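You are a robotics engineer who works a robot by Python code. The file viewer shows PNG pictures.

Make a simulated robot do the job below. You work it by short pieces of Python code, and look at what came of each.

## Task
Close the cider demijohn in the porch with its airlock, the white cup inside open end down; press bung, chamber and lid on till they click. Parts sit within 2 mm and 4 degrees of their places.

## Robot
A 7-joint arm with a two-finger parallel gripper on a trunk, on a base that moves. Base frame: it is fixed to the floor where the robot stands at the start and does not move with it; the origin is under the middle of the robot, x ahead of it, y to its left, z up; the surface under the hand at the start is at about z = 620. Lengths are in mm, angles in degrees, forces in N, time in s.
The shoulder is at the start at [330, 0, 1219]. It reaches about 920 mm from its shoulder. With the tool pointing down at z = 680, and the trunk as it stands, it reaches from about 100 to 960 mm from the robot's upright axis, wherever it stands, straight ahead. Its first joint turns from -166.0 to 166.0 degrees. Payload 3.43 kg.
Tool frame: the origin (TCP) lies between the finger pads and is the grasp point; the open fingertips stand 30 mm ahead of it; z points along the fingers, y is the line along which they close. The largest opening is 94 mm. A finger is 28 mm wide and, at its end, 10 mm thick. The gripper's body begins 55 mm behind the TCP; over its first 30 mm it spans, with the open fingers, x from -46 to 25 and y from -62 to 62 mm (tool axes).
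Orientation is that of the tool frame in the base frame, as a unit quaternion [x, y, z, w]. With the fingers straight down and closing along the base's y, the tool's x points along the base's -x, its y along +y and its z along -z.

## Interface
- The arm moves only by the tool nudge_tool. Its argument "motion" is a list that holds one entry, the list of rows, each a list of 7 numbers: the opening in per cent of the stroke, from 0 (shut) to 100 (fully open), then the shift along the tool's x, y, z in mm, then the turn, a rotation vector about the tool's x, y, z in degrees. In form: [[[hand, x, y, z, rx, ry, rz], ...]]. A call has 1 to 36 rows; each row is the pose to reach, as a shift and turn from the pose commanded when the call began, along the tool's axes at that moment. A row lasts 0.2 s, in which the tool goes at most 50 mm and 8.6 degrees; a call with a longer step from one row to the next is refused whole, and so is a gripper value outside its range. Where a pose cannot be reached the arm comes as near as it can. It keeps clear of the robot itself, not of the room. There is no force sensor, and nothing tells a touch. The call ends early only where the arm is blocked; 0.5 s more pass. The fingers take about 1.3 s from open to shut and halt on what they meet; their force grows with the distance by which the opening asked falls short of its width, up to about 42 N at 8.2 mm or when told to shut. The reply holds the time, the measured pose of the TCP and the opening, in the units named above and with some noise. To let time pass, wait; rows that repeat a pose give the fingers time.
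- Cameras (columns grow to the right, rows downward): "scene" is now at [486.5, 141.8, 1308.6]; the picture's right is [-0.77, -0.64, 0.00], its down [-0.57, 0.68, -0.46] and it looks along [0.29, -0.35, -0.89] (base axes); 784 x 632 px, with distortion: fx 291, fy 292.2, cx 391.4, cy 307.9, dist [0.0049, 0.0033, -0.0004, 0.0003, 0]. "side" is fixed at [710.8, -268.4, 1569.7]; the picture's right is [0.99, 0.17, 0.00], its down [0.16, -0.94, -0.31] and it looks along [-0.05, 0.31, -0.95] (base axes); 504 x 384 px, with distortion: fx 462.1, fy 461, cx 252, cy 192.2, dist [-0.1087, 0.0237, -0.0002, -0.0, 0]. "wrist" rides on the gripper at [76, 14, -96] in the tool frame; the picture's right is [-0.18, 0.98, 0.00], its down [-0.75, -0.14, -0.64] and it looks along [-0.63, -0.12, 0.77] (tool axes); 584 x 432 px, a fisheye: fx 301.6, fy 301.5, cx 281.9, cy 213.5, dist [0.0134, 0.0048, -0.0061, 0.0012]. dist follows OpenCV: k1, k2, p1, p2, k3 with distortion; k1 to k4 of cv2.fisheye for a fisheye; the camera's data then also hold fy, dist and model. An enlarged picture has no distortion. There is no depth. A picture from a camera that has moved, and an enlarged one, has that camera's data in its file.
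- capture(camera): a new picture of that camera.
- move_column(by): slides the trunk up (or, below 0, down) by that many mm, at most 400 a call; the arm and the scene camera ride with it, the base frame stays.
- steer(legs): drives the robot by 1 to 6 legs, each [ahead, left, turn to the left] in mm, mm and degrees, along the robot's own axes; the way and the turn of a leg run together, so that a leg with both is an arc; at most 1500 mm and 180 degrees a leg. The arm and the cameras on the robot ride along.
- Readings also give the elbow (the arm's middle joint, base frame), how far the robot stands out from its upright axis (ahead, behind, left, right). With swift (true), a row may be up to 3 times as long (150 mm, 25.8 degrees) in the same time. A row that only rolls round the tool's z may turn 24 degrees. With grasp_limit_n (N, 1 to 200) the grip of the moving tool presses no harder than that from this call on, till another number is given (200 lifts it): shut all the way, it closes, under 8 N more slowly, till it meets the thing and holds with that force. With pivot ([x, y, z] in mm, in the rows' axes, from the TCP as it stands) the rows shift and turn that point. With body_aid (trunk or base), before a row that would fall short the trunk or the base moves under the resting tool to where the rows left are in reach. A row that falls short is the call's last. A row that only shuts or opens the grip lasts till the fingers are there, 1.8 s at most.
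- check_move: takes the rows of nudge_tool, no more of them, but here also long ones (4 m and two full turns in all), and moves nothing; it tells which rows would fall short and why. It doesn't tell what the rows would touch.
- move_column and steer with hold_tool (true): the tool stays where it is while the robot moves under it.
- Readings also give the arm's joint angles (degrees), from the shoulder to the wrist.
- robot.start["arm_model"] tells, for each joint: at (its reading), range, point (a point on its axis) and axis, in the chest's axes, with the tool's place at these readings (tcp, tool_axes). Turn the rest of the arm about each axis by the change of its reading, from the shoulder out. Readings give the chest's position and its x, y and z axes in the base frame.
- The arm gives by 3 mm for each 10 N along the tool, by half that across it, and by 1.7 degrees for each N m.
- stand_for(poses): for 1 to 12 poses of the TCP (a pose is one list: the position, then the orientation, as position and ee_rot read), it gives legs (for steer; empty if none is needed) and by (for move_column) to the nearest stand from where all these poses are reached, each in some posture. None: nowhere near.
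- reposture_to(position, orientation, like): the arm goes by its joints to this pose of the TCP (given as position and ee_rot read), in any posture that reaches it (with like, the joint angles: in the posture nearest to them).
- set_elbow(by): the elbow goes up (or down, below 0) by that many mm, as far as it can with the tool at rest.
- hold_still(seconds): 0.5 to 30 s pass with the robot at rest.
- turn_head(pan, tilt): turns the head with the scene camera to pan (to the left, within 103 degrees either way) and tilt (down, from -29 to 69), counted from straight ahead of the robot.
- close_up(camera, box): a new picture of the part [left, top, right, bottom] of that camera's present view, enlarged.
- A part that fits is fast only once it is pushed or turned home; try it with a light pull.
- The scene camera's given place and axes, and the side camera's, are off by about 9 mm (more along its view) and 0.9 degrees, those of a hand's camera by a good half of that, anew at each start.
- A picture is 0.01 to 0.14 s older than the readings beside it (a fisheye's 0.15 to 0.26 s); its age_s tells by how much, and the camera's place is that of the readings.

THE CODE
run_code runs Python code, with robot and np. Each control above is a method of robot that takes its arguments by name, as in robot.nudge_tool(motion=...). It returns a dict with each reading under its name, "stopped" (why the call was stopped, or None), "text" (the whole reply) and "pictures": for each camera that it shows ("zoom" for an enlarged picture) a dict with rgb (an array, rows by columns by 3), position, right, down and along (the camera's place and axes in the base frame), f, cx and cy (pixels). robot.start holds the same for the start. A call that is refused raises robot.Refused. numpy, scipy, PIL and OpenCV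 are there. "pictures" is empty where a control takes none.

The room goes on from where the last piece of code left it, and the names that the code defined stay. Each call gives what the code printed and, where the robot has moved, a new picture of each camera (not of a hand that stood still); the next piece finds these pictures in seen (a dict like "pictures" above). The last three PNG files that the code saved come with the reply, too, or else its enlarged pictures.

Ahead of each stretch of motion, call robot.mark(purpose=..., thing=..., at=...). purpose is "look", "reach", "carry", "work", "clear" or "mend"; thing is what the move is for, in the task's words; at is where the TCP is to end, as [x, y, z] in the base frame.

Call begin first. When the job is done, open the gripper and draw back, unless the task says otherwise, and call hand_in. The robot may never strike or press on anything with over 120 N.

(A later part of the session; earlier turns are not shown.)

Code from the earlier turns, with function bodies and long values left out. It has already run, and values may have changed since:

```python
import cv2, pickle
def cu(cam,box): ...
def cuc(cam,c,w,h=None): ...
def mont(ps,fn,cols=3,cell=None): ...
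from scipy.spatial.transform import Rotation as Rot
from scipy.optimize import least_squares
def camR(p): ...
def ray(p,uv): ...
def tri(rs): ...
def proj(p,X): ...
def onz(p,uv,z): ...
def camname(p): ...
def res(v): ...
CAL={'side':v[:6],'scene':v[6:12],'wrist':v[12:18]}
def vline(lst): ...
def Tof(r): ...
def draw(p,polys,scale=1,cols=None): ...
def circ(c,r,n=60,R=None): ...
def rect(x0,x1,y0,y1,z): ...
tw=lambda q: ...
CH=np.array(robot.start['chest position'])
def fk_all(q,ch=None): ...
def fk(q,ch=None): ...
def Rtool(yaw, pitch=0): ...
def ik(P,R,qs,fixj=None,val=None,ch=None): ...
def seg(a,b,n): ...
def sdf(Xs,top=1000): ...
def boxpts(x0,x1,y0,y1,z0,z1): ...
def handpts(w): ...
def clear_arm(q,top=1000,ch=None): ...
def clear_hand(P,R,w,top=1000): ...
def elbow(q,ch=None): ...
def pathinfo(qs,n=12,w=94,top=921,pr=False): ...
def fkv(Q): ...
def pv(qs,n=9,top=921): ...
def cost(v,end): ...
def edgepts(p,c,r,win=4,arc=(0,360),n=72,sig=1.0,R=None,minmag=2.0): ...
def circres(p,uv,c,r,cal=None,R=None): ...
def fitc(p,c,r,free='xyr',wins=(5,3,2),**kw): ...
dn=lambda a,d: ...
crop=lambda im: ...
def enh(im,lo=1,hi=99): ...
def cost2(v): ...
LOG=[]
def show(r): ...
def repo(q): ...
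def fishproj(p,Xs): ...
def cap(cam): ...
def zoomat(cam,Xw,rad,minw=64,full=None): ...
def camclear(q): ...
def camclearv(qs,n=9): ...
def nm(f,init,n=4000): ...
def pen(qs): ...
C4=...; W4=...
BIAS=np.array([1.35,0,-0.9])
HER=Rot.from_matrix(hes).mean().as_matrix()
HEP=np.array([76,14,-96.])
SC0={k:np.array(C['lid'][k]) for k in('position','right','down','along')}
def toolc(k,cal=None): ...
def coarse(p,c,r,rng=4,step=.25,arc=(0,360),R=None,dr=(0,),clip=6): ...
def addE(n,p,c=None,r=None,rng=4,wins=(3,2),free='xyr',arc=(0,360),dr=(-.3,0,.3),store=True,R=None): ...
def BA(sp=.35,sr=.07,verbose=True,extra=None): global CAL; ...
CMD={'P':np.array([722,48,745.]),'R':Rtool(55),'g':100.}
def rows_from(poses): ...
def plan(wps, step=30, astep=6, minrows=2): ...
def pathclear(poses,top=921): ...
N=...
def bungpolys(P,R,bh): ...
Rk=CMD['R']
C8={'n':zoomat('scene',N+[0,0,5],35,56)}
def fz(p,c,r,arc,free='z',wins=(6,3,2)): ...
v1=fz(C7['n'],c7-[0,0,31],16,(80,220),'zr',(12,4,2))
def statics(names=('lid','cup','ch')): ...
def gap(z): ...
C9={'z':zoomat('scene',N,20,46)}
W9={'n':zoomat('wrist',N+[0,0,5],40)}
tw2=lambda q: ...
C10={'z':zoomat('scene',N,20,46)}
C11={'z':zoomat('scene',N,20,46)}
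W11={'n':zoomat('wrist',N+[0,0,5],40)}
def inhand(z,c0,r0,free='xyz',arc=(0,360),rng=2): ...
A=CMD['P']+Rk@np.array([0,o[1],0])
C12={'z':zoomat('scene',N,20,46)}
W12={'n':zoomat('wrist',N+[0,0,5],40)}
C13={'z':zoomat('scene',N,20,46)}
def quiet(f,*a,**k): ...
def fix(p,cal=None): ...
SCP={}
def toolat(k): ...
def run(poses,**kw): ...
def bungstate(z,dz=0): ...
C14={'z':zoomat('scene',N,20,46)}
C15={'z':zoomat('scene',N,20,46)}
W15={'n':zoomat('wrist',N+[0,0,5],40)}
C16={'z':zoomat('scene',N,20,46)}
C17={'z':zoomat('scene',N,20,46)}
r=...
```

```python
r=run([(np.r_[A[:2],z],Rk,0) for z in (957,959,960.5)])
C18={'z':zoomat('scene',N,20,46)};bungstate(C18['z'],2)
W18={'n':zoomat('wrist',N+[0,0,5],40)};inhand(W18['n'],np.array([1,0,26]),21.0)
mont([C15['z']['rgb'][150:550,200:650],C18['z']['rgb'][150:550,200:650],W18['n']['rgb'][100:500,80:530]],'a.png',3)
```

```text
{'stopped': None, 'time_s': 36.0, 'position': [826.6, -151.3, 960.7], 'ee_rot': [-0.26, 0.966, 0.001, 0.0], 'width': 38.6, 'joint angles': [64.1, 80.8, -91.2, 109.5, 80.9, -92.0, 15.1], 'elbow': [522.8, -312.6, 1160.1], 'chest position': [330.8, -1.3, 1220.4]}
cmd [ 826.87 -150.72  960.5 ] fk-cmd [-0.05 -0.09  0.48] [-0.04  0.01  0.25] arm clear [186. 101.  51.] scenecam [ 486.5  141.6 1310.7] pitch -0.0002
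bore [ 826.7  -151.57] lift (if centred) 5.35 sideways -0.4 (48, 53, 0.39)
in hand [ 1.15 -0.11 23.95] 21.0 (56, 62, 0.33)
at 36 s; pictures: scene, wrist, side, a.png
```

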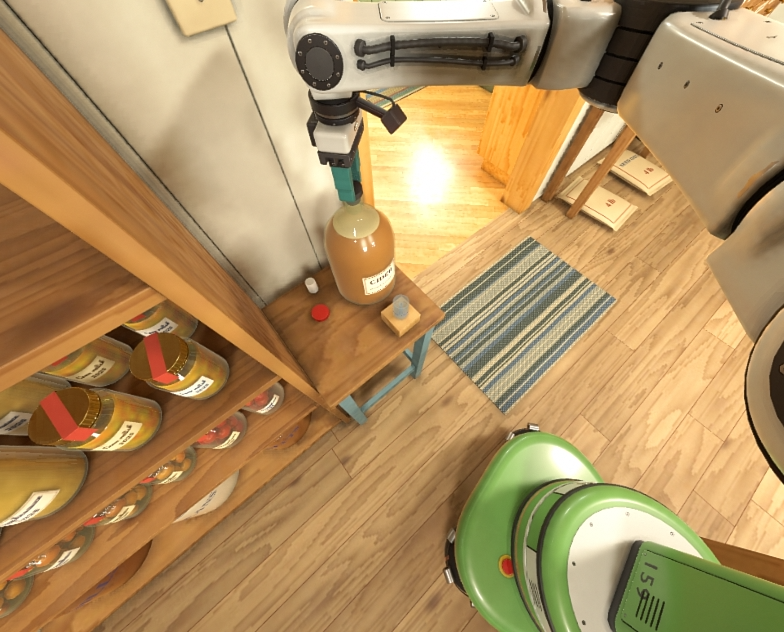

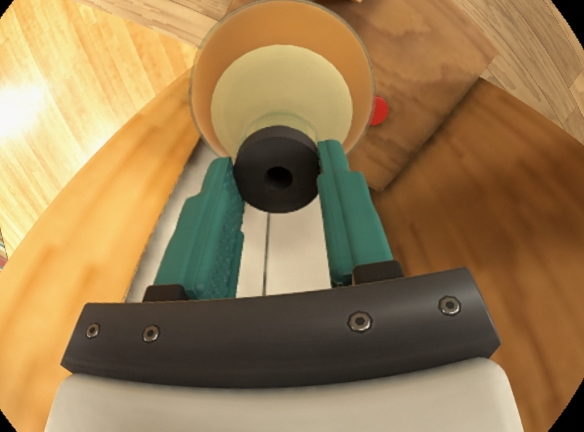

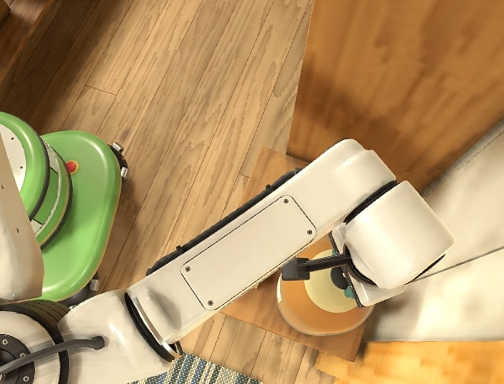

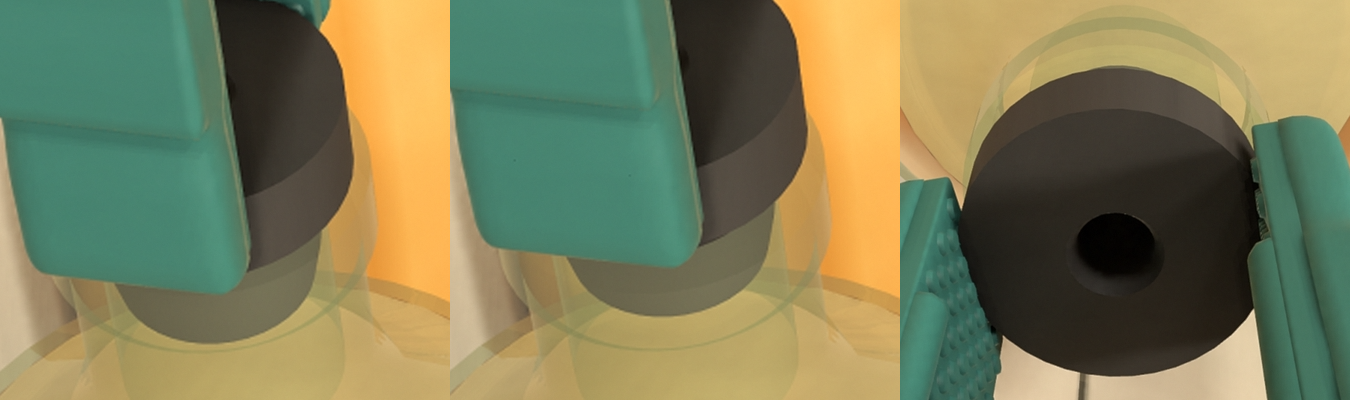

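```python
r=run([(np.r_[A[:2],z],Rk,0) for z in (960.5,958,954,950,946,942.5,942.5,942.5)],grasp_limit_n=200)
C19={'z':zoomat('scene',N,20,46)};bungstate(C19['z'])
W19={'n':zoomat('wrist',N+[0,0,5],40)};inhand(W19['n'],np.array([1,0,24]),21.0)
r=run([(np.r_[A[:2],z],Rk,0) for z in (946,950,953.5,955.5,956.5,957.1,957.1)])
C20={'z':zoomat('scene',N,20,46)};bungstate(C20['z'])
W20={'n':zoomat('wrist',N+[0,0,5],40)};inhand(W20['n'],np.array([1,0,24]),21.0)
mont([C19['z']['rgb'][150:550,200:650],C20['z']['rgb'][150:550,200:650],enh(W19['n']['rgb'][60:460,70:520],25,99),enh(W20['n']['rgb'][60:460,70:520],25,99)],'a.png',2)
```

```text
{'stopped': None, 'time_s': 37.7, 'position': [828.2, -150.4, 956.6], 'ee_rot': [-0.26, 0.966, 0.001, 0.0], 'width': 38.2, 'joint angles': [64.0, 80.1, -91.5, 109.0, 80.1, -91.9, 14.8], 'elbow': [523.1, -311.9, 1156.8], 'chest position': [329.5, 0.7, 1222.2]}
cmd [ 826.87 -150.72  942.5 ] fk-cmd [ 0.1  -1.08 13.9 ] [-0.08 -0.04  0.18] arm clear [186. 100.  45.] scenecam [ 485.2  141.9 1311.5] pitch 0.0008
bore [ 826.8  -151.55] lift (if centred) 0.87 sideways -0.1 (49, 56, 0.3)
in hand [ 1.12 -0.11 23.98] 21.0 (54, 60, 0.37)
{'stopped': None, 'time_s': 39.3, 'position': [826.9, -149.8, 957.0], 'ee_rot': [-0.26, 0.966, 0.002, -0.001], 'width': 38.2, 'joint angles': [64.0, 81.0, -91.6, 109.3, 81.1, -91.6, 15.1], 'elbow': [521.9, -313.9, 1163.7], 'chest position': [330.1, -0.0, 1219.0]}
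cmd [ 826.87 -150.72  957.1 ] fk-cmd [0.24 0.14 0.16] [0.02 0.16 0.22] arm clear [185. 100.  49.] scenecam [ 486.6  141.6 1308.8] pitch -0.0002
bore [ 826.85 -151.61] lift (if centred) 2.22 sideways 0.16 (51, 58, 0.33)
in hand [ 1.06 -0.15 24.11] 21.0 (52, 59, 0.32)
at 39 s; pictures: scene, wrist, side, a.png
```

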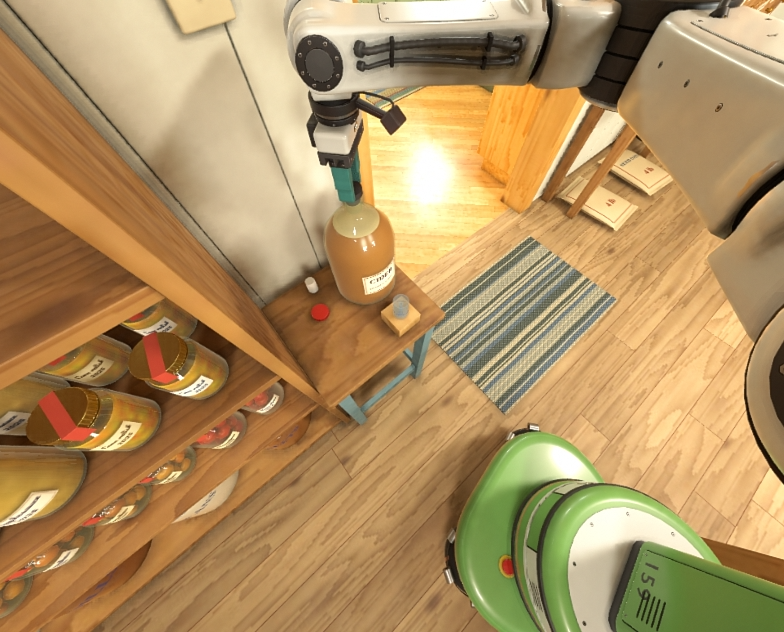

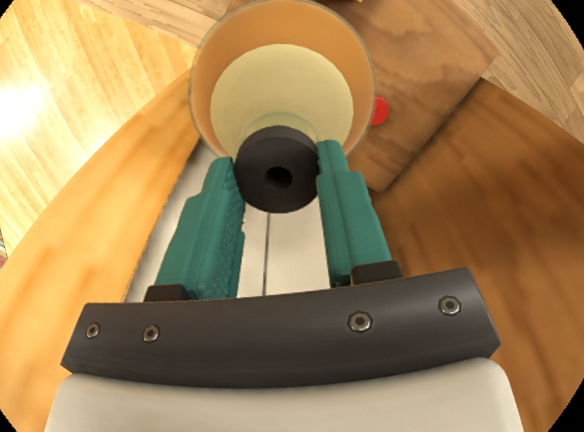

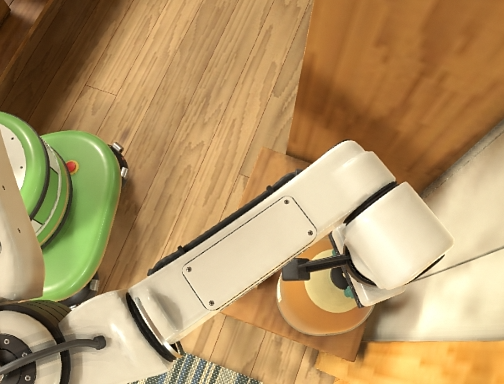

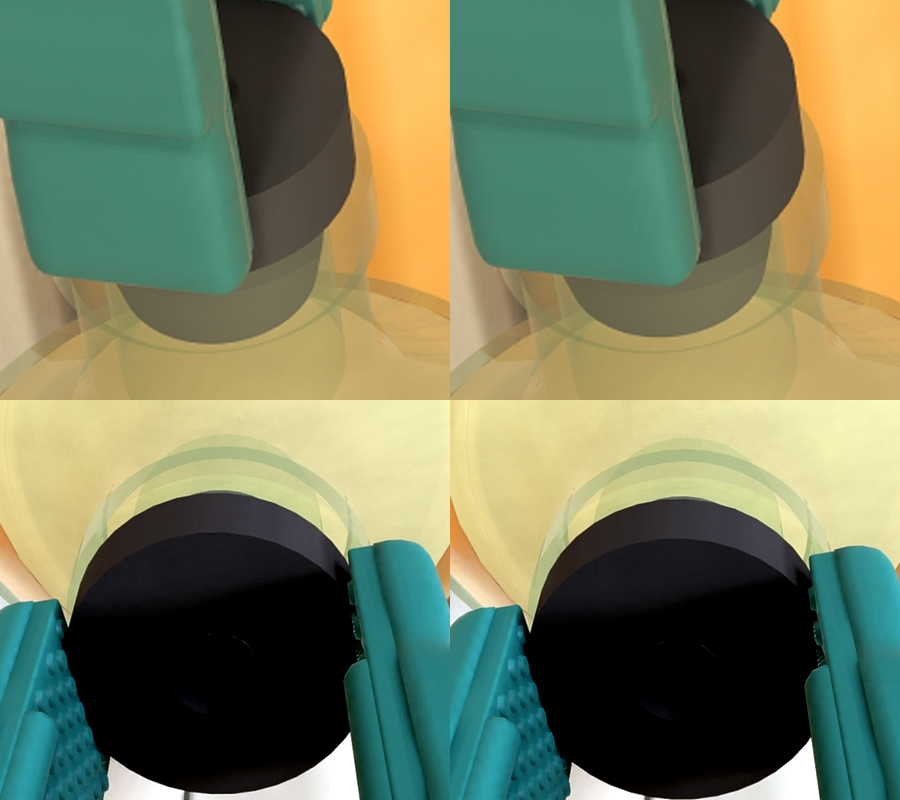

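```python
ims=[]
for k,w,z,bz in((9,W9['n'],C9['z'],19.92),(11,W11['n'],C11['z'],26.35),(12,W12['n'],C12['z'],24.48),(15,W15['n'],C15['z'],24.06),(19,W19['n'],C19['z'],23.98)):
    P,R=toolc(k);o=quiet(inhand,w,np.array([1 if k!=11 else .2,0 if k!=11 else .7,bz]),21.0);Bt=P+R@o
    c0=np.r_[Bt[:2],Bt[2]-12.8-34.18]
    best=None
    c,_=coarse(w,c0,15.97,2,.2,arc=(165,255),clip=2)
    uv=edgepts(w,c,15.97,3,(160,260),minmag=.8,sig=1.5)
    s=least_squares(lambda x:circres(w,uv,np.r_[x,c0[2]],15.97),c[:2],loss='cauchy',f_scale=.7)
    dw=(Bt[:2]-s.x);print(k,'wrist: bung-bore (gap .8 assumed) along tool x,y',np.r_[dw,0]@R,len(uv),np.std(s.fun).round(2))
    im=enh(w['rgb'],25,99).copy()
    for a in uv:cv2.circle(im,(int(round(a[0])),int(round(a[1]))),1,(255,0,0),-1)
    ims.append(im[60:330,100:500])
    v3=quiet(fz,z,np.r_[826.6,-151.4,v1[2]],v1[3],(80,220),'xy',(10,4,2));ims.pop();cz=919.08+12.8
    c,_=coarse(z,np.r_[v3[:2],cz],21,3,.2,arc=(160,320));vb_,uv2,i=fitc(z,c,21,'xy',(3,2),arc=(160,320));ds=vb_[:2]-v3[:2]
    dS=ray(fix(z),proj(fix(z),np.r_[v3[:2],cz])[0])[1];dW=ray(fix(w),proj(fix(w),c0)[0])[1]
    hS=dS[:2]/-dS[2];hW=dW[:2]/-dW[2]
    M=np.r_[np.c_[np.eye(2),hS],np.c_[np.eye(2),hW]];x,res_,_,_=np.linalg.lstsq(M,np.r_[ds,dw],rcond=None);print('    offset',x[:2],'gap',round(.8+x[2],2),res_)
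mont(ims,'a.png',3)
```

```text
9 wrist: bung-bore (gap .8 assumed) along tool x,y [-0.18 -0.83 -0.  ] 65 0.65
    offset [ 0.92 -0.52] gap -0.02 [0.]
11 wrist: bung-bore (gap .8 assumed) along tool x,y [ 0.54 -0.62 -0.  ] 64 0.63
    offset [ 0.14 -0.71] gap 0.09 [0.]
12 wrist: bung-bore (gap .8 assumed) along tool x,y [ 0.34 -0.55 -0.  ] 64 0.62
    offset [ 0.28 -0.57] gap 0.04 [0.]
15 wrist: bung-bore (gap .8 assumed) along tool x,y [-0.13 -0.79  0.  ] 64 0.57
    offset [ 0.84 -0.52] gap 0.05 [0.]
19 wrist: bung-bore (gap .8 assumed) along tool x,y [ 0.01 -0.76  0.  ] 63 0.7
    offset [ 0.65 -0.58] gap 0.12 [0.]
at 39 s; pictures: a.png
```

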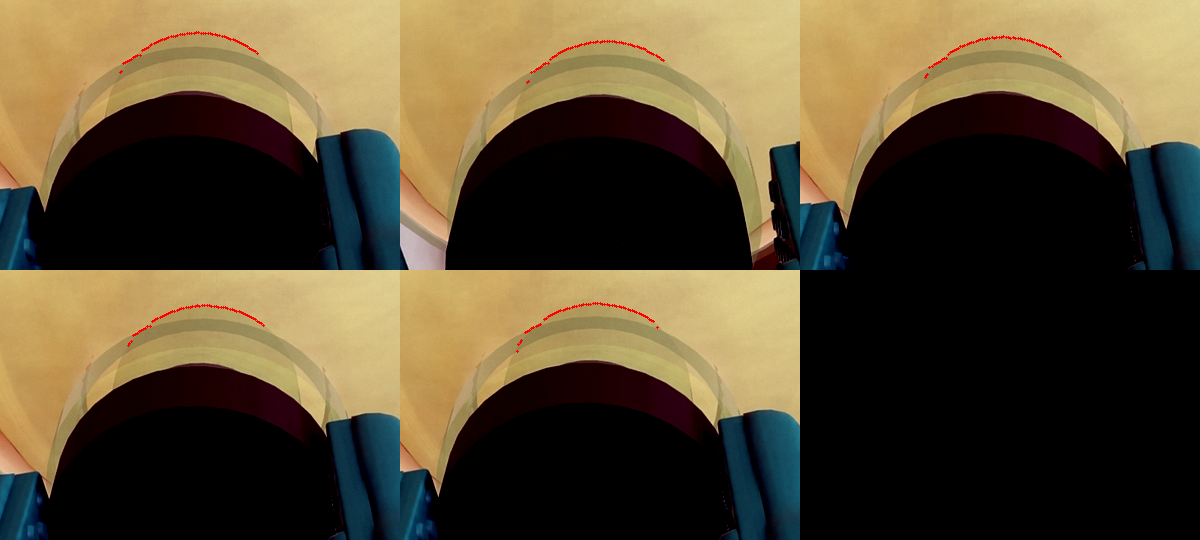

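```python
def two(w,z,o0,g0=.8):
    P,R=toolc(w['stop']);o=quiet(inhand,w,np.array(o0),21.0);Bt=P+R@o
    c0=np.r_[Bt[:2],Bt[2]-12-g0-34.18];c,_=coarse(w,c0,15.97,2,.2,arc=(175,255),clip=2)
    uv=edgepts(w,c,15.97,3,(172,260),minmag=.6,sig=1.5);s=least_squares(lambda x:circres(w,uv,np.r_[x,c0[2]],15.97),c[:2],loss='cauchy',f_scale=.7);dw=Bt[:2]-s.x
    v3=fitc(z,np.r_[826.7,-151.5,v1[2]],v1[3],'xy',(6,3,2),arc=(80,220),minmag=1)[0];cz=919.08+12+g0
    c,_=coarse(z,np.r_[v3[:2],cz],21,3,.2,arc=(160,320));vb_,uv2,i=fitc(z,c,21,'xy',(3,2),arc=(160,320));ds=vb_[:2]-v3[:2]
    dS=ray(fix(z),proj(fix(z),np.r_[v3[:2],cz])[0])[1];dW=ray(fix(w),proj(fix(w),c0)[0])[1]
    M=np.r_[np.c_[np.eye(2),dS[:2]/-dS[2]],np.c_[np.eye(2),dW[:2]/-dW[2]]];x=np.linalg.lstsq(M,np.r_[ds,dw],rcond=None)[0];print('in hand',o,'offset',x[:2],'gap',round(g0+x[2],2),len(uv));return x[:2],g0+x[2]
two(W19['n'],C19['z'],[1,0,24]);two(W18['n'],C18['z'],[1,0,24],4.5);o20,g20=two(W20['n'],C20['z'],[1,0,24])
A=A-np.r_[o20,0];print(A)
r=run([(np.r_[A[:2],z],Rk,0) for z in (957.3,957,954,950,946,942.5,942.5,942.5)])
C21={'z':zoomat('scene',N,20,46)};W21={'n':zoomat('wrist',N+[0,0,5],40)};two(W21['n'],C21['z'],[1,0,24])
r=run([(np.r_[A[:2],z],Rk,0) for z in (946,950,953.5,956,957.3,957.3)])
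C22={'z':zoomat('scene',N,20,46)};W22={'n':zoomat('wrist',N+[0,0,5],40)};two(W22['n'],C22['z'],[1,0,24])
mont([C21['z']['rgb'][150:550,200:650],C22['z']['rgb'][150:550,200:650]],'a.png',2)
```

```text
in hand [ 1.12 -0.11 23.98] offset [ 0.64 -0.57] gap 0.14 64
in hand [ 1.15 -0.11 23.94] offset [-0.31 -0.68] gap 4.97 66
in hand [ 1.06 -0.15 24.11] offset [ 0.73 -0.51] gap 1.39 65
[ 826.14 -150.22  957.5 ]
{'stopped': None, 'time_s': 41.0, 'position': [825.1, -150.1, 956.0], 'ee_rot': [-0.26, 0.966, 0.001, 0.0], 'width': 38.2, 'joint angles': [64.2, 80.6, -91.7, 109.5, 80.6, -91.7, 15.1], 'elbow': [521.1, -313.8, 1157.0], 'chest position': [328.8, 0.3, 1219.8]}
cmd [ 826.14 -150.22  942.5 ] fk-cmd [-1.15 -0.94 13.46] [-0.08  0.06  0.22] arm clear [186. 101.  47.] scenecam [ 485.4  141.8 1309.4] pitch 0.0007
in hand [ 1.05 -0.15 24.18] offset [-0.81  0.1 ] gap 0.09 66
{'stopped': None, 'time_s': 42.3, 'position': [826.3, -149.0, 956.7], 'ee_rot': [-0.26, 0.966, 0.001, 0.0], 'width': 38.2, 'joint angles': [64.1, 80.7, -91.3, 109.6, 80.8, -92.0, 15.3], 'elbow': [526.1, -314.2, 1159.6], 'chest position': [329.5, -0.4, 1218.8]}
cmd [ 826.14 -150.22  957.3 ] fk-cmd [0.24 0.06 0.61] [-0.05  0.06  0.16] arm clear [185. 101.  50.] scenecam [ 486.6  141.6 1308.7] pitch -0.0002
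in hand [ 1.04 -0.17 24.16] offset [-0.78  0.14] gap 1.85 66
at 42 s; pictures: scene, wrist, side, a.png
```

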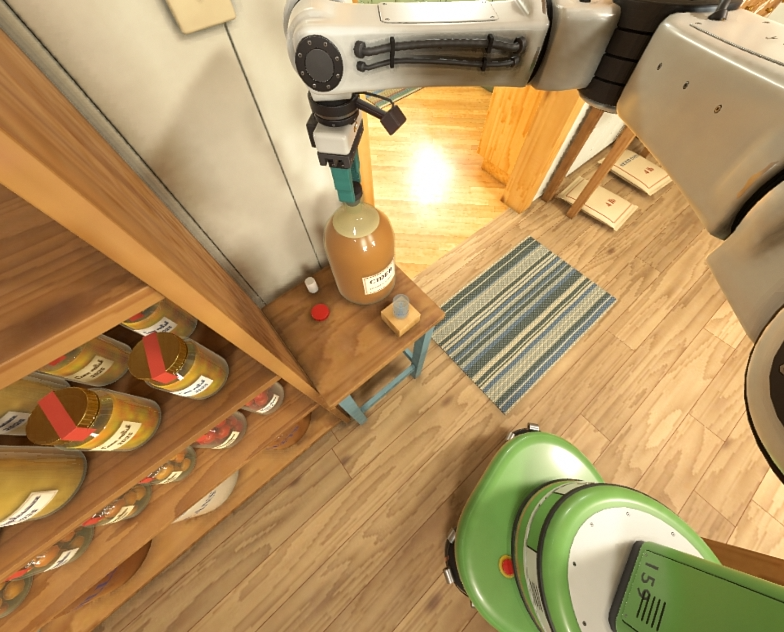

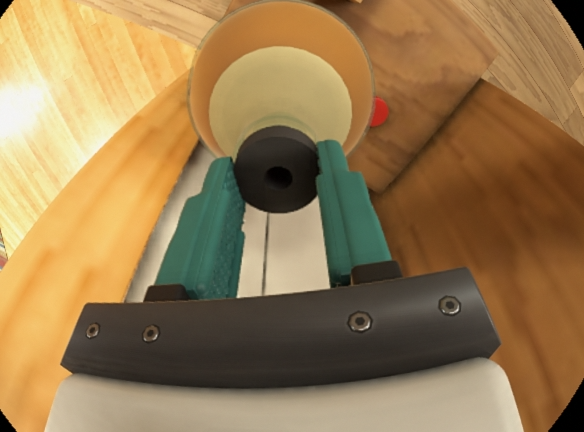

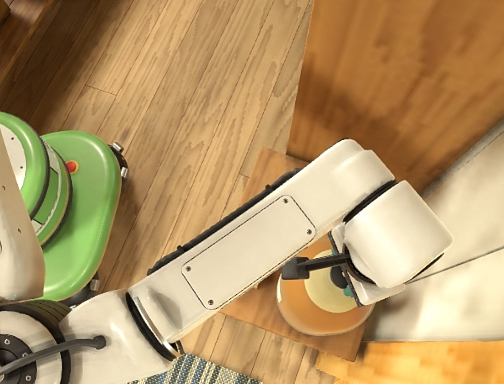

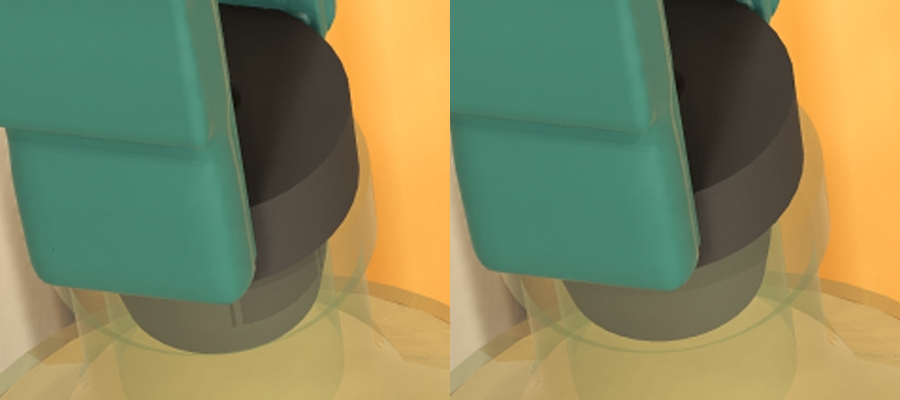

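```python
A=A+[0.35,-0.25,0]
pz=lambda z,g:(np.r_[A[:2],z],Rk,g)
r=run([pz(955.4,0),pz(955.4,52),pz(962,52),pz(969,52),pz(969,15)])
C23={'z':zoomat('scene',N,20,46)};bungstate(C23['z'])
r=run([pz(z,15) for z in (966,962,957,952,947,943,941.5,941.5,941.5,941.5)])
C24={'z':zoomat('scene',N,20,46)};bungstate(C24['z'])
mont([C23['z']['rgb'][50:550,150:650],C24['z']['rgb'][50:550,150:650]],'a.png',2)
```

```text
{'stopped': None, 'time_s': 44.8, 'position': [826.7, -150.0, 968.9], 'ee_rot': [-0.26, 0.966, 0.002, -0.001], 'width': 13.8, 'joint angles': [64.1, 81.8, -90.8, 109.7, 82.1, -92.1, 15.3], 'elbow': [523.7, -313.0, 1166.1], 'chest position': [330.8, -0.9, 1219.7]}
cmd [ 826.49 -150.47  969.  ] fk-cmd [ 0.06 -0.2  -0.22] [0.03 0.11 0.23] arm clear [186. 101.  58.] scenecam [ 486.6  141.6 1310.9] pitch -0.0002
bore [ 826.81 -151.56] lift (if centred) -0.12 sideways 0.51 (48, 51, 0.22)
{'stopped': None, 'time_s': 46.9, 'position': [826.6, -151.7, 962.5], 'ee_rot': [-0.262, 0.965, 0.0, 0.0], 'width': 13.8, 'joint angles': [63.9, 80.8, -91.2, 109.1, 81.0, -92.0, 14.9], 'elbow': [525.8, -315.2, 1161.4], 'chest position': [329.1, -0.9, 1222.3]}
cmd [ 826.49 -150.47  941.5 ] fk-cmd [ 0.2  -0.62 20.71] [-0.01  0.05  0.26] arm clear [185.  99.  50.] scenecam [ 484.8  142.  1311.7] pitch 0.0012
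bore [ 826.85 -151.56] lift (if centred) -0.11 sideways 0.56 (48, 51, 0.29)
at 47 s; pictures: scene, wrist, side, a.png
```

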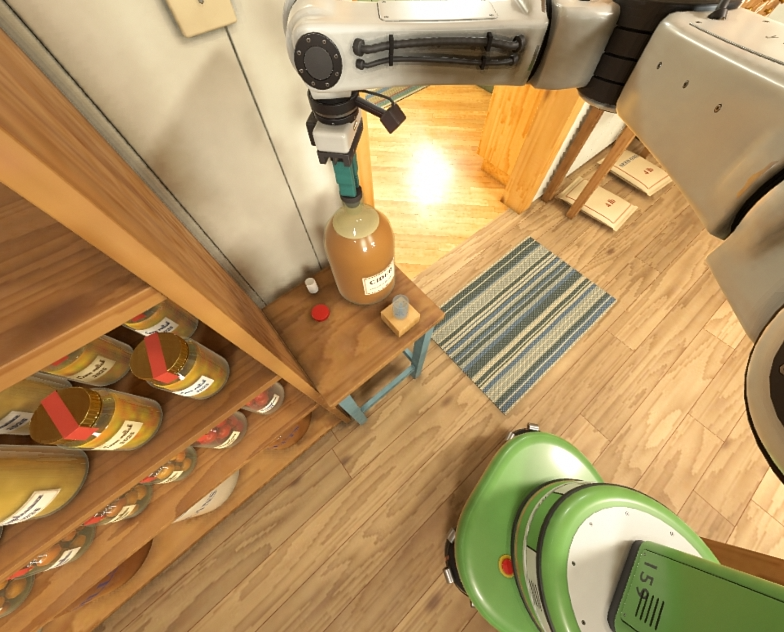

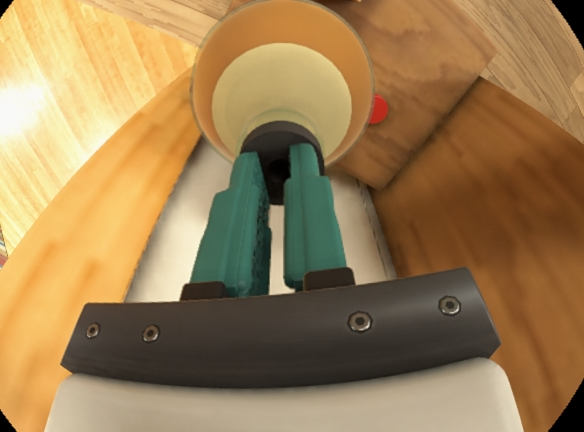

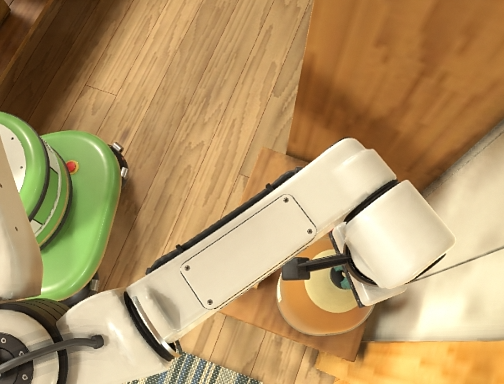

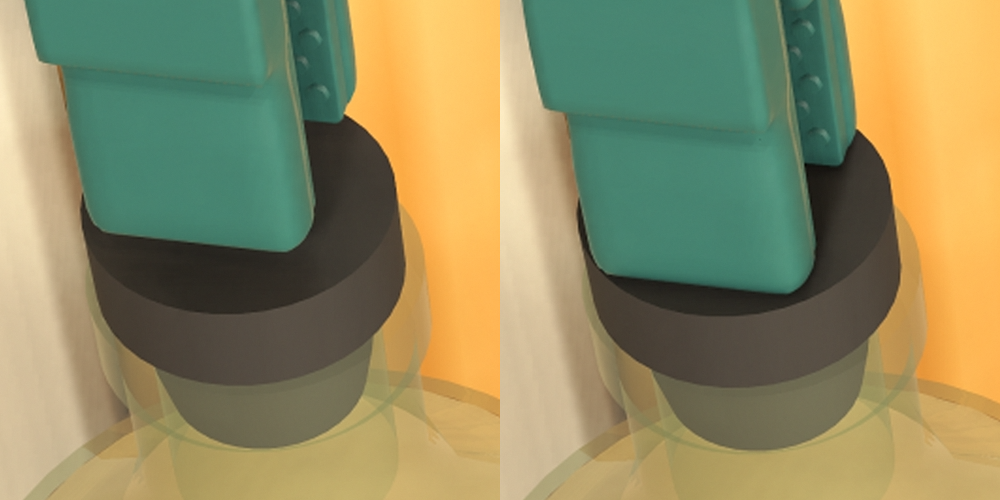

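```python
r=run([pz(950,15),pz(959,15),pz(966,15),pz(966,54),pz(960,54),pz(955.3,54)])
C25={'z':zoomat('scene',N,20,46)};W25={'n':zoomat('wrist',N+[0,0,5],40)};two(W25['n'],C25['z'],[1,0,24])
r=run([pz(955.3,0),pz(955.3,0)],grasp_limit_n=2)
C26={'z':zoomat('scene',N,20,46)};W26={'n':zoomat('wrist',N+[0,0,5],40)};two(W26['n'],C26['z'],[1,0,24])
r=run([pz(956.3,0),pz(957.3,0),pz(957.3,0)])
C27={'z':zoomat('scene',N,20,46)};W27={'n':zoomat('wrist',N+[0,0,5],40)};two(W27['n'],C27['z'],[1,0,24.5])
mont([c['z']['rgb'][150:550,200:650] for c in(C25,C26,C27)],'a.png',3)
```

```text
{'stopped': None, 'time_s': 49.4, 'position': [827.3, -149.9, 954.9], 'ee_rot': [-0.262, 0.965, 0.001, 0.0], 'width': 51.0, 'joint angles': [64.0, 81.4, -91.9, 109.4, 81.4, -91.1, 15.2], 'elbow': [525.7, -312.6, 1160.1], 'chest position': [330.6, -0.4, 1216.4]}
cmd [ 826.49 -150.47  955.3 ] fk-cmd [0.58 0.66 0.09] [0.11 0.1  0.27] arm clear [185. 100.  49.] scenecam [ 486.6  141.6 1306.7] pitch -0.0002
in hand [ 1.76  0.64 23.5 ] offset [0.35 0.51] gap 0.07 64
{'stopped': None, 'time_s': 52.6, 'position': [827.4, -150.1, 955.1], 'ee_rot': [-0.259, 0.966, 0.001, -0.001], 'width': 38.3, 'joint angles': [64.0, 81.3, -91.7, 109.3, 81.4, -91.3, 15.3], 'elbow': [525.2, -313.7, 1159.3], 'chest position': [330.7, -0.4, 1216.6]}
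cmd [ 826.49 -150.47  955.3 ] fk-cmd [0.84 0.14 0.9 ] [0.13 0.12 0.04] arm clear [186. 100.  50.] scenecam [ 486.6  141.6 1306.9] pitch -0.0002
in hand [ 2.1  -0.11 23.39] offset [ 0.17 -0.39] gap 0.87 67
{'stopped': None, 'time_s': 53.3, 'position': [828.0, -150.3, 957.1], 'ee_rot': [-0.259, 0.966, 0.002, -0.001], 'width': 38.7, 'joint angles': [64.0, 81.4, -91.6, 109.3, 81.5, -91.4, 15.3], 'elbow': [524.9, -311.8, 1161.1], 'chest position': [330.6, -0.4, 1216.6]}
cmd [ 826.49 -150.47  957.3 ] fk-cmd [ 0.8  -0.2   0.06] [0.09 0.13 0.03] arm clear [186. 100.  51.] scenecam [ 486.5  141.6 1306.9] pitch -0.0002
in hand [ 2.1  -0.1  23.34] offset [-0.09 -0.51] gap 2.51 64
at 53 s; pictures: scene, wrist, side, a.png
```

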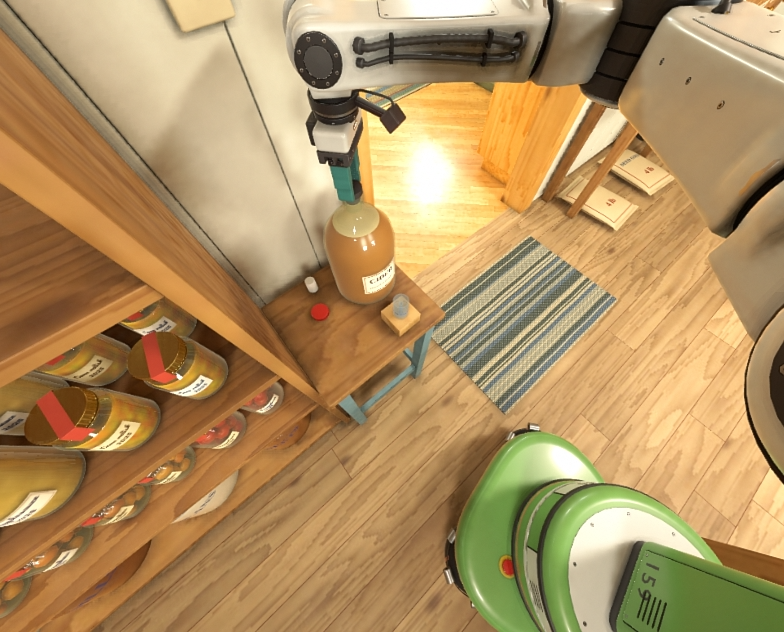

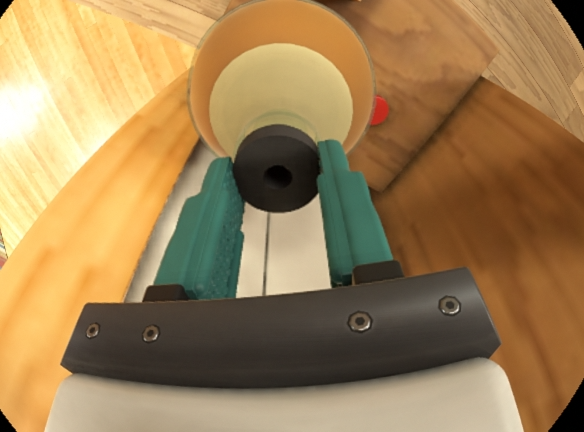

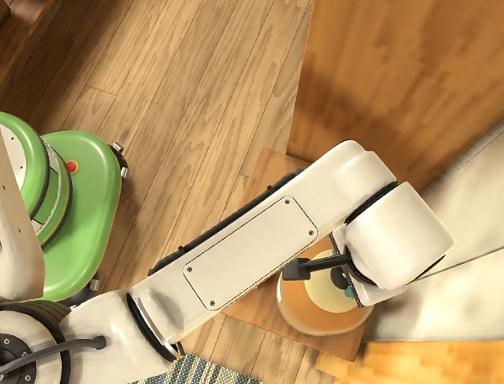

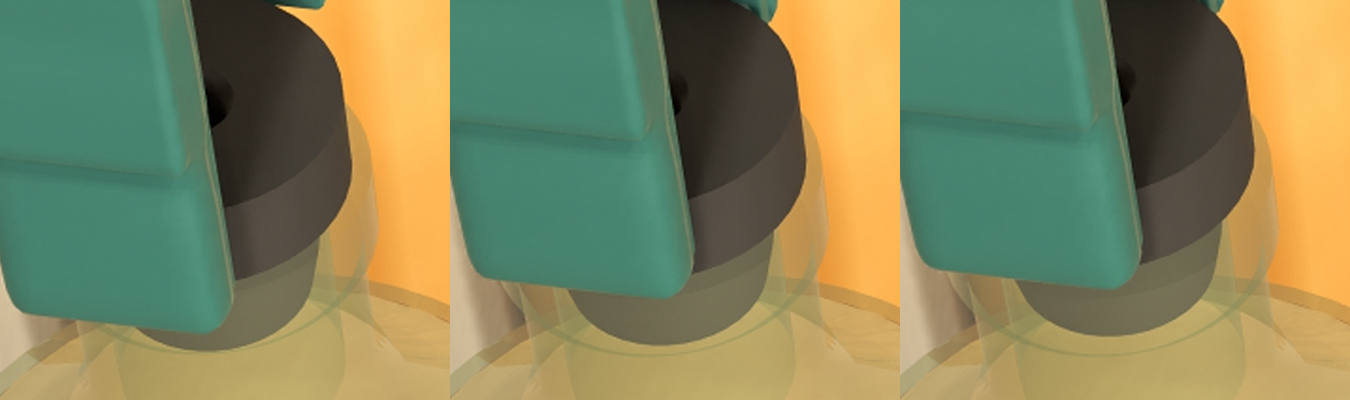

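```python
print(LOG[23]['text']);print(LOG[7]['text'])
print({tuple(sorted(x.keys())) for x in LOG})
def big(p,box,s=2.2,lo=1,hi=99):
    return cv2.resize(enh(p['rgb'][box[1]:box[3],box[0]:box[2]],lo,hi),None,fx=s,fy=s,interpolation=cv2.INTER_CUBIC)
mont([big(C23['z'],(200,140,620,560),2.2,0,70),big(C14['z'],(200,140,620,560),2.2,0,70),big(C4['neck'],(190,130,610,550)),big(W4['bung'],(80,90,500,510),2.2,0,45)],'a.png',2)
```

```text
time_s: 46.9
position: [826.6, -151.7, 962.5]
ee_rot: [-0.262, 0.965, 0.0, 0.0]
width: 13.8
joint angles: [63.9, 80.8, -91.2, 109.1, 81.0, -92.0, 14.9]
elbow: [525.8, -315.2, 1161.4]
joints allow a turn about the tool's z of: [160.0, -180.0]
trunk travel left (down, up): [-414.0, 196.0]
robot x, y, heading: [-1.7, 1.2, -0.2]
stands out: [877.0, 452.0, 290.0, 389.0]
chest position: [329.1, -0.9, 1222.3]
chest axes: [[1.0, 0.0, 0.0012], [0.0, 1.0, -0.0002], [-0.0012, 0.0002, 1.0]]
head pan, tilt: [-50.3, 62.7]
time_s: 23.6
position: [827.0, -150.7, 952.2]
ee_rot: [-0.26, 0.966, 0.0, 0.0]
width: 38.1
joint angles: [64.0, 81.0, -92.2, 109.2, 80.8, -90.9, 15.1]
elbow: [523.4, -313.1, 1156.2]
joints allow a turn about the tool's z of: [160.0, -180.0]
trunk travel left (down, up): [-414.0, 196.0]
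robot x, y, heading: [-1.7, 1.2, -0.2]
stands out: [878.0, 451.0, 290.0, 389.0]
chest position: [329.8, -0.0, 1218.8]
chest axes: [[1.0, 0.0, 0.0004], [0.0, 1.0, -0.0001], [-0.0004, 0.0001, 1.0]]
head pan, tilt: [-50.3, 62.7]
{('chest axes', 'chest position', 'ee_rot', 'elbow', 'head pan, tilt', 'joint angles', "joints allow a turn about the tool's z of", 'pictures', 'position', 'robot x, y, heading', 'stands out', 'stopped', 'text', 'time_s', 'trunk travel left (down, up)', 'width'), ('chest axes', 'chest position', 'ee_rot', 'elbow', 'head pan, tilt', 'joint angles', 'pictures', 'position', 'robot x, y, heading', 'stands out', 'stopped', 'text', 'time_s', 'trunk travel left (down, up)', 'width')}
at 53 s; pictures: a.png
```

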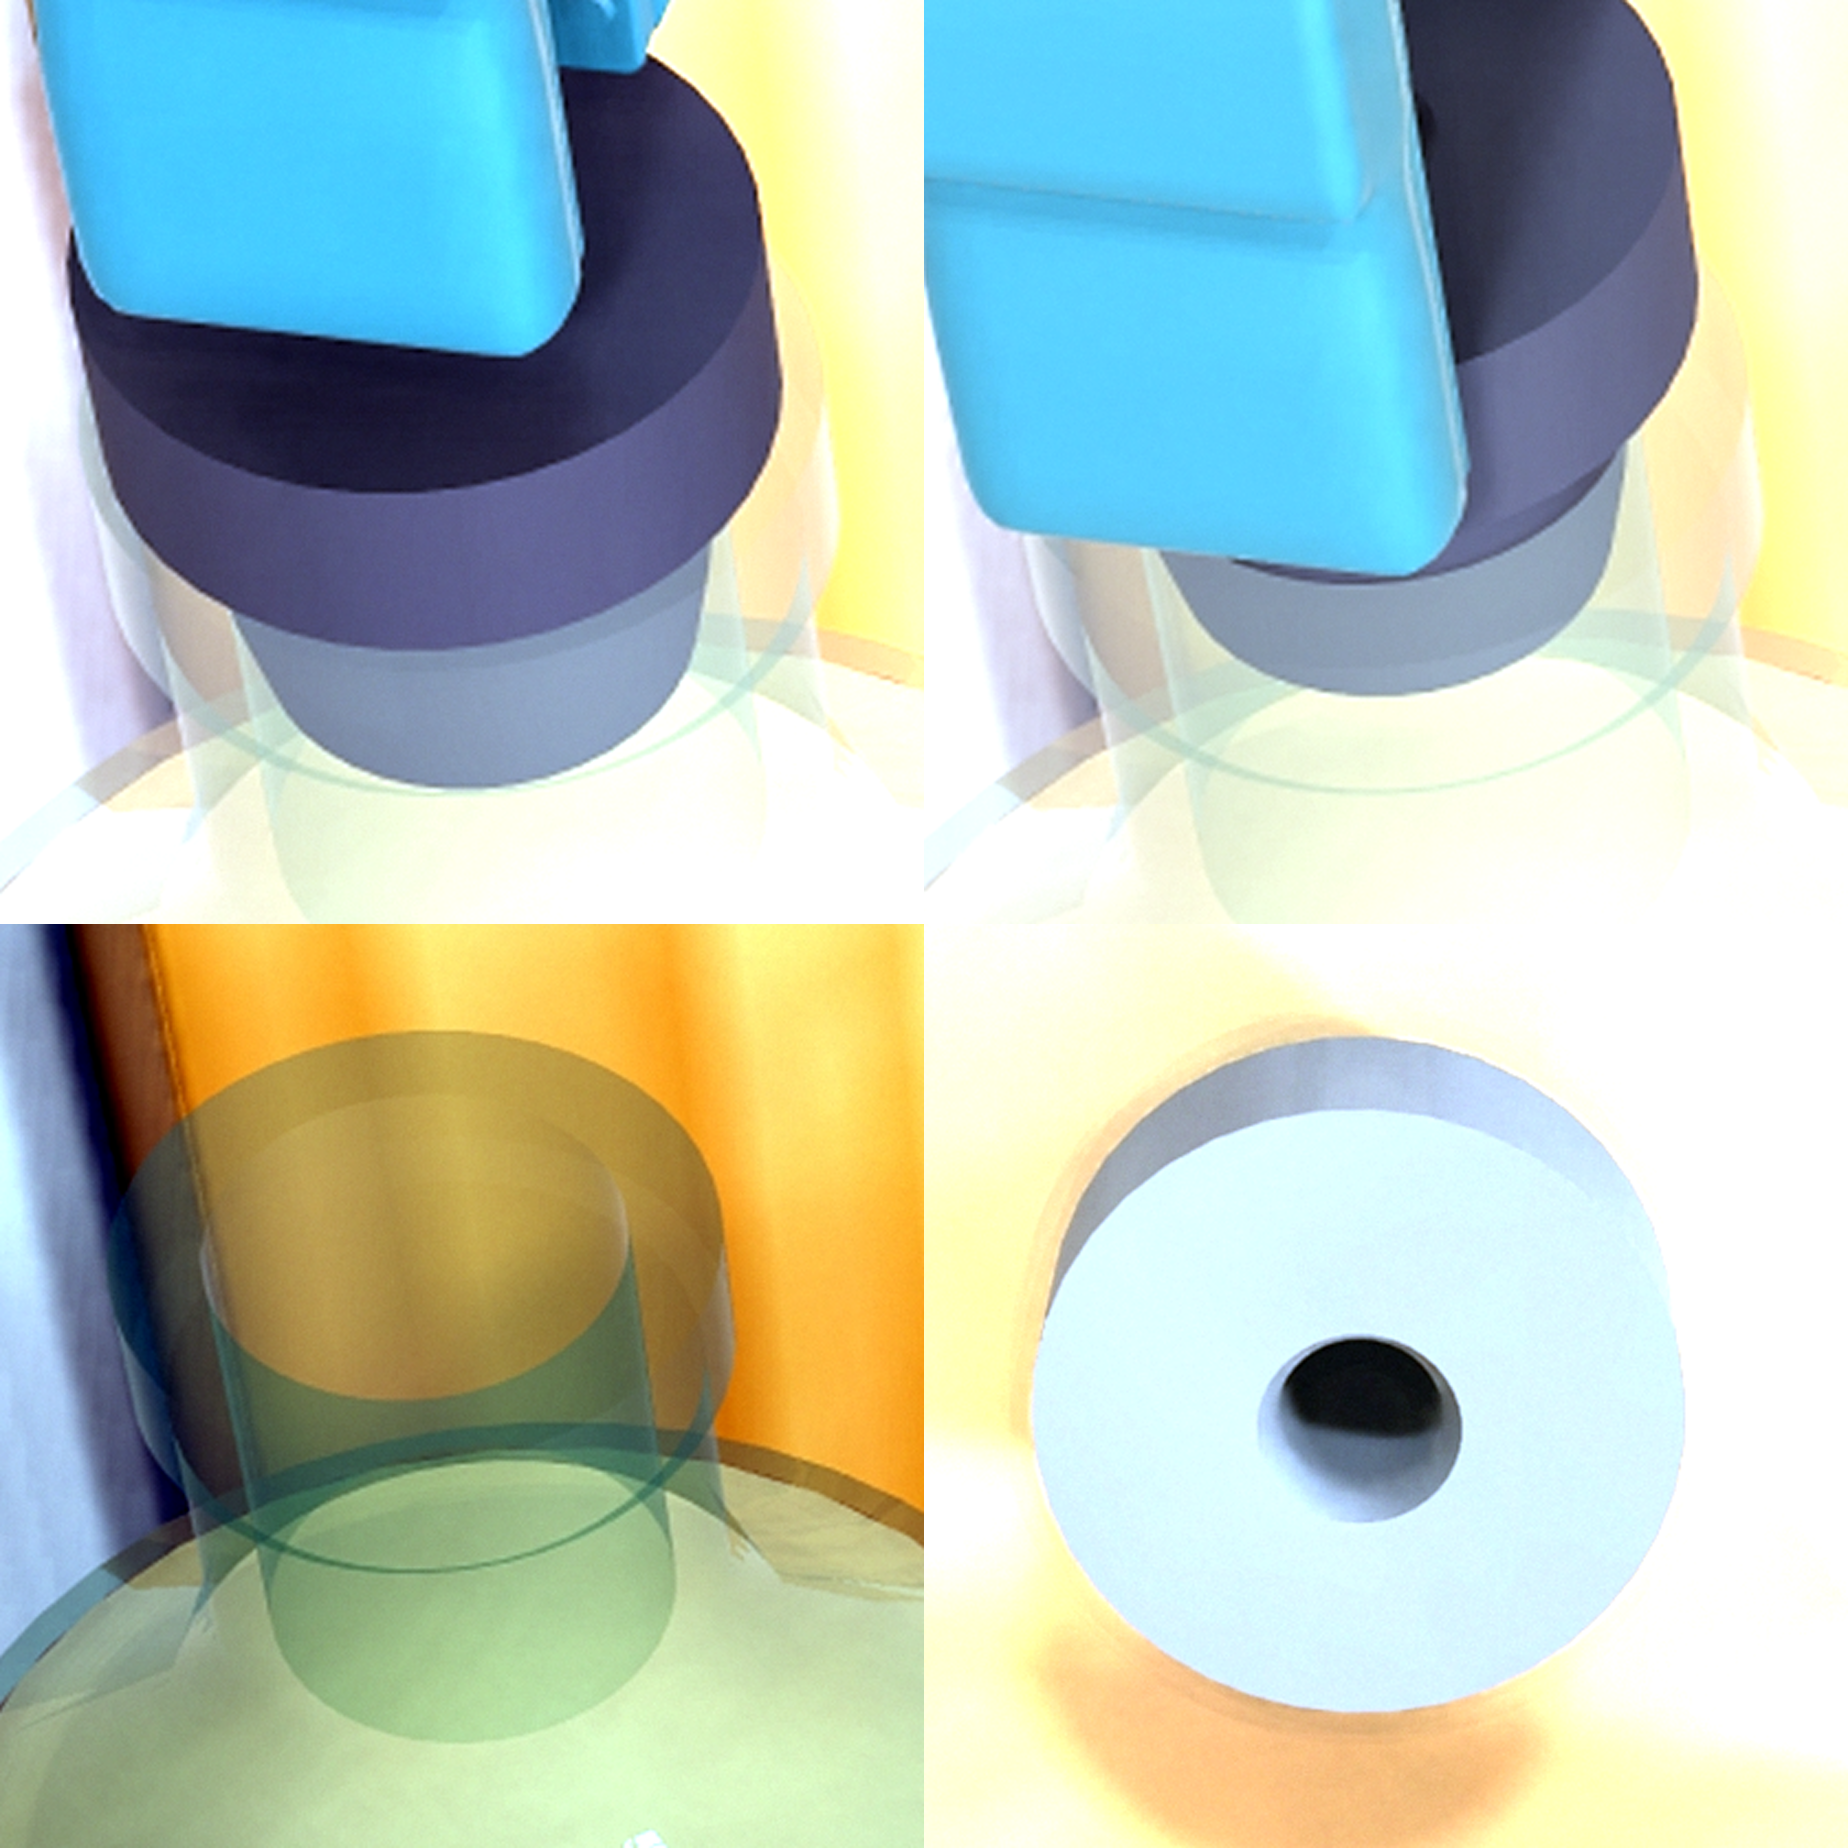

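```python
robot.mark(purpose='mend',thing='bung',at=[826.5,-150,955])
ob=np.array([2.1,-0.1,0]);Bc=np.r_[A[:2],0]+Rk@ob+[0.05,0.4,0]
def pb(z,yaw,g=0):
    R=Rtool(yaw);return (np.r_[(Bc-R@ob)[:2],z],R,g)
r=run([pb(958,30),pb(964,35),pb(967,43),pb(964,51),pb(959,55),pb(956,55),pb(955.2,55)],grasp_limit_n=200)
def two(w,z,o0,g0=.8):
    P,R=toolc(w['stop']);o=quiet(inhand,w,np.array(o0),21.0);Bt=P+R@o;az=np.degrees(np.arctan2(R[1,0],R[0,0]))%360
    c0=np.r_[Bt[:2],Bt[2]-12-g0-34.18];c,_=coarse(w,c0,15.97,2,.2,arc=(az-35,az+45),clip=2)
    uv=edgepts(w,c,15.97,3,(az-38,az+50),minmag=.6,sig=1.5);s=least_squares(lambda x:circres(w,uv,np.r_[x,c0[2]],15.97),c[:2],loss='cauchy',f_scale=.7);dw=Bt[:2]-s.x
    v3=fitc(z,np.r_[826.7,-151.5,v1[2]],v1[3],'xy',(6,3,2),arc=(80,220),minmag=1)[0];cz=919.08+12+g0
    ds=[]
    c,_=coarse(z,np.r_[v3[:2],cz-30],13.77,3,.2,arc=(90,200));vb_,uv2,i=fitc(z,c,13.77,'xy',(3,2),arc=(90,200));ds=vb_[:2]-v3[:2]
    dS=ray(fix(z),proj(fix(z),np.r_[v3[:2],cz])[0])[1];dW=ray(fix(w),proj(fix(w),c0)[0])[1]
    M=np.r_[np.c_[np.eye(2),dS[:2]/-dS[2]],np.c_[np.eye(2),dW[:2]/-dW[2]]];x=np.linalg.lstsq(M,np.r_[ds,dw],rcond=None)[0];print('in hand',o,'offset',x[:2],'gap',round(g0+x[2],2),len(uv),i);return x[:2],g0+x[2]
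two(W25['n'],C25['z'],[1.8,.6,23.5]);two(W27['n'],C27['z'],[2.1,0,23.4],2)
C28={'z':zoomat('scene',N,20,46)};W28={'n':zoomat('wrist',N+[0,0,5],40)};o28,g28=two(W28['n'],C28['z'],[2.1,0,23.4])
```

```text
{'stopped': None, 'time_s': 54.9, 'position': [826.2, -150.2, 962.0], 'ee_rot': [-0.468, 0.884, -0.001, 0.0], 'width': 37.8, 'joint angles': [64.2, 82.3, -92.2, 109.8, 81.9, -90.6, -10.0], 'elbow': [523.7, -312.5, 1169.6], 'chest position': [329.5, 0.2, 1218.8]}
cmd [ 825.9  -149.43  955.2 ] fk-cmd [-0.14 -1.27  7.24] [-0.09 -0.08  0.72] arm clear [186. 102.  53.] scenecam [ 486.   141.7 1310.2] pitch 0.0002
in hand [ 1.76  0.64 23.49] offset [0.4  0.52] gap -0.05 64 (72, 72, 0.24)
in hand [ 2.1  -0.1  23.34] offset [ 0.12 -0.45] gap 2.26 64 (72, 72, 0.21)
in hand [ 3.37  0.08 21.42] offset [-0.7  -0.44] gap 0.33 65 (35, 48, 0.52)
at 55 s; pictures: scene, wrist, side, 235_zoom.png, 237_zoom.png
```

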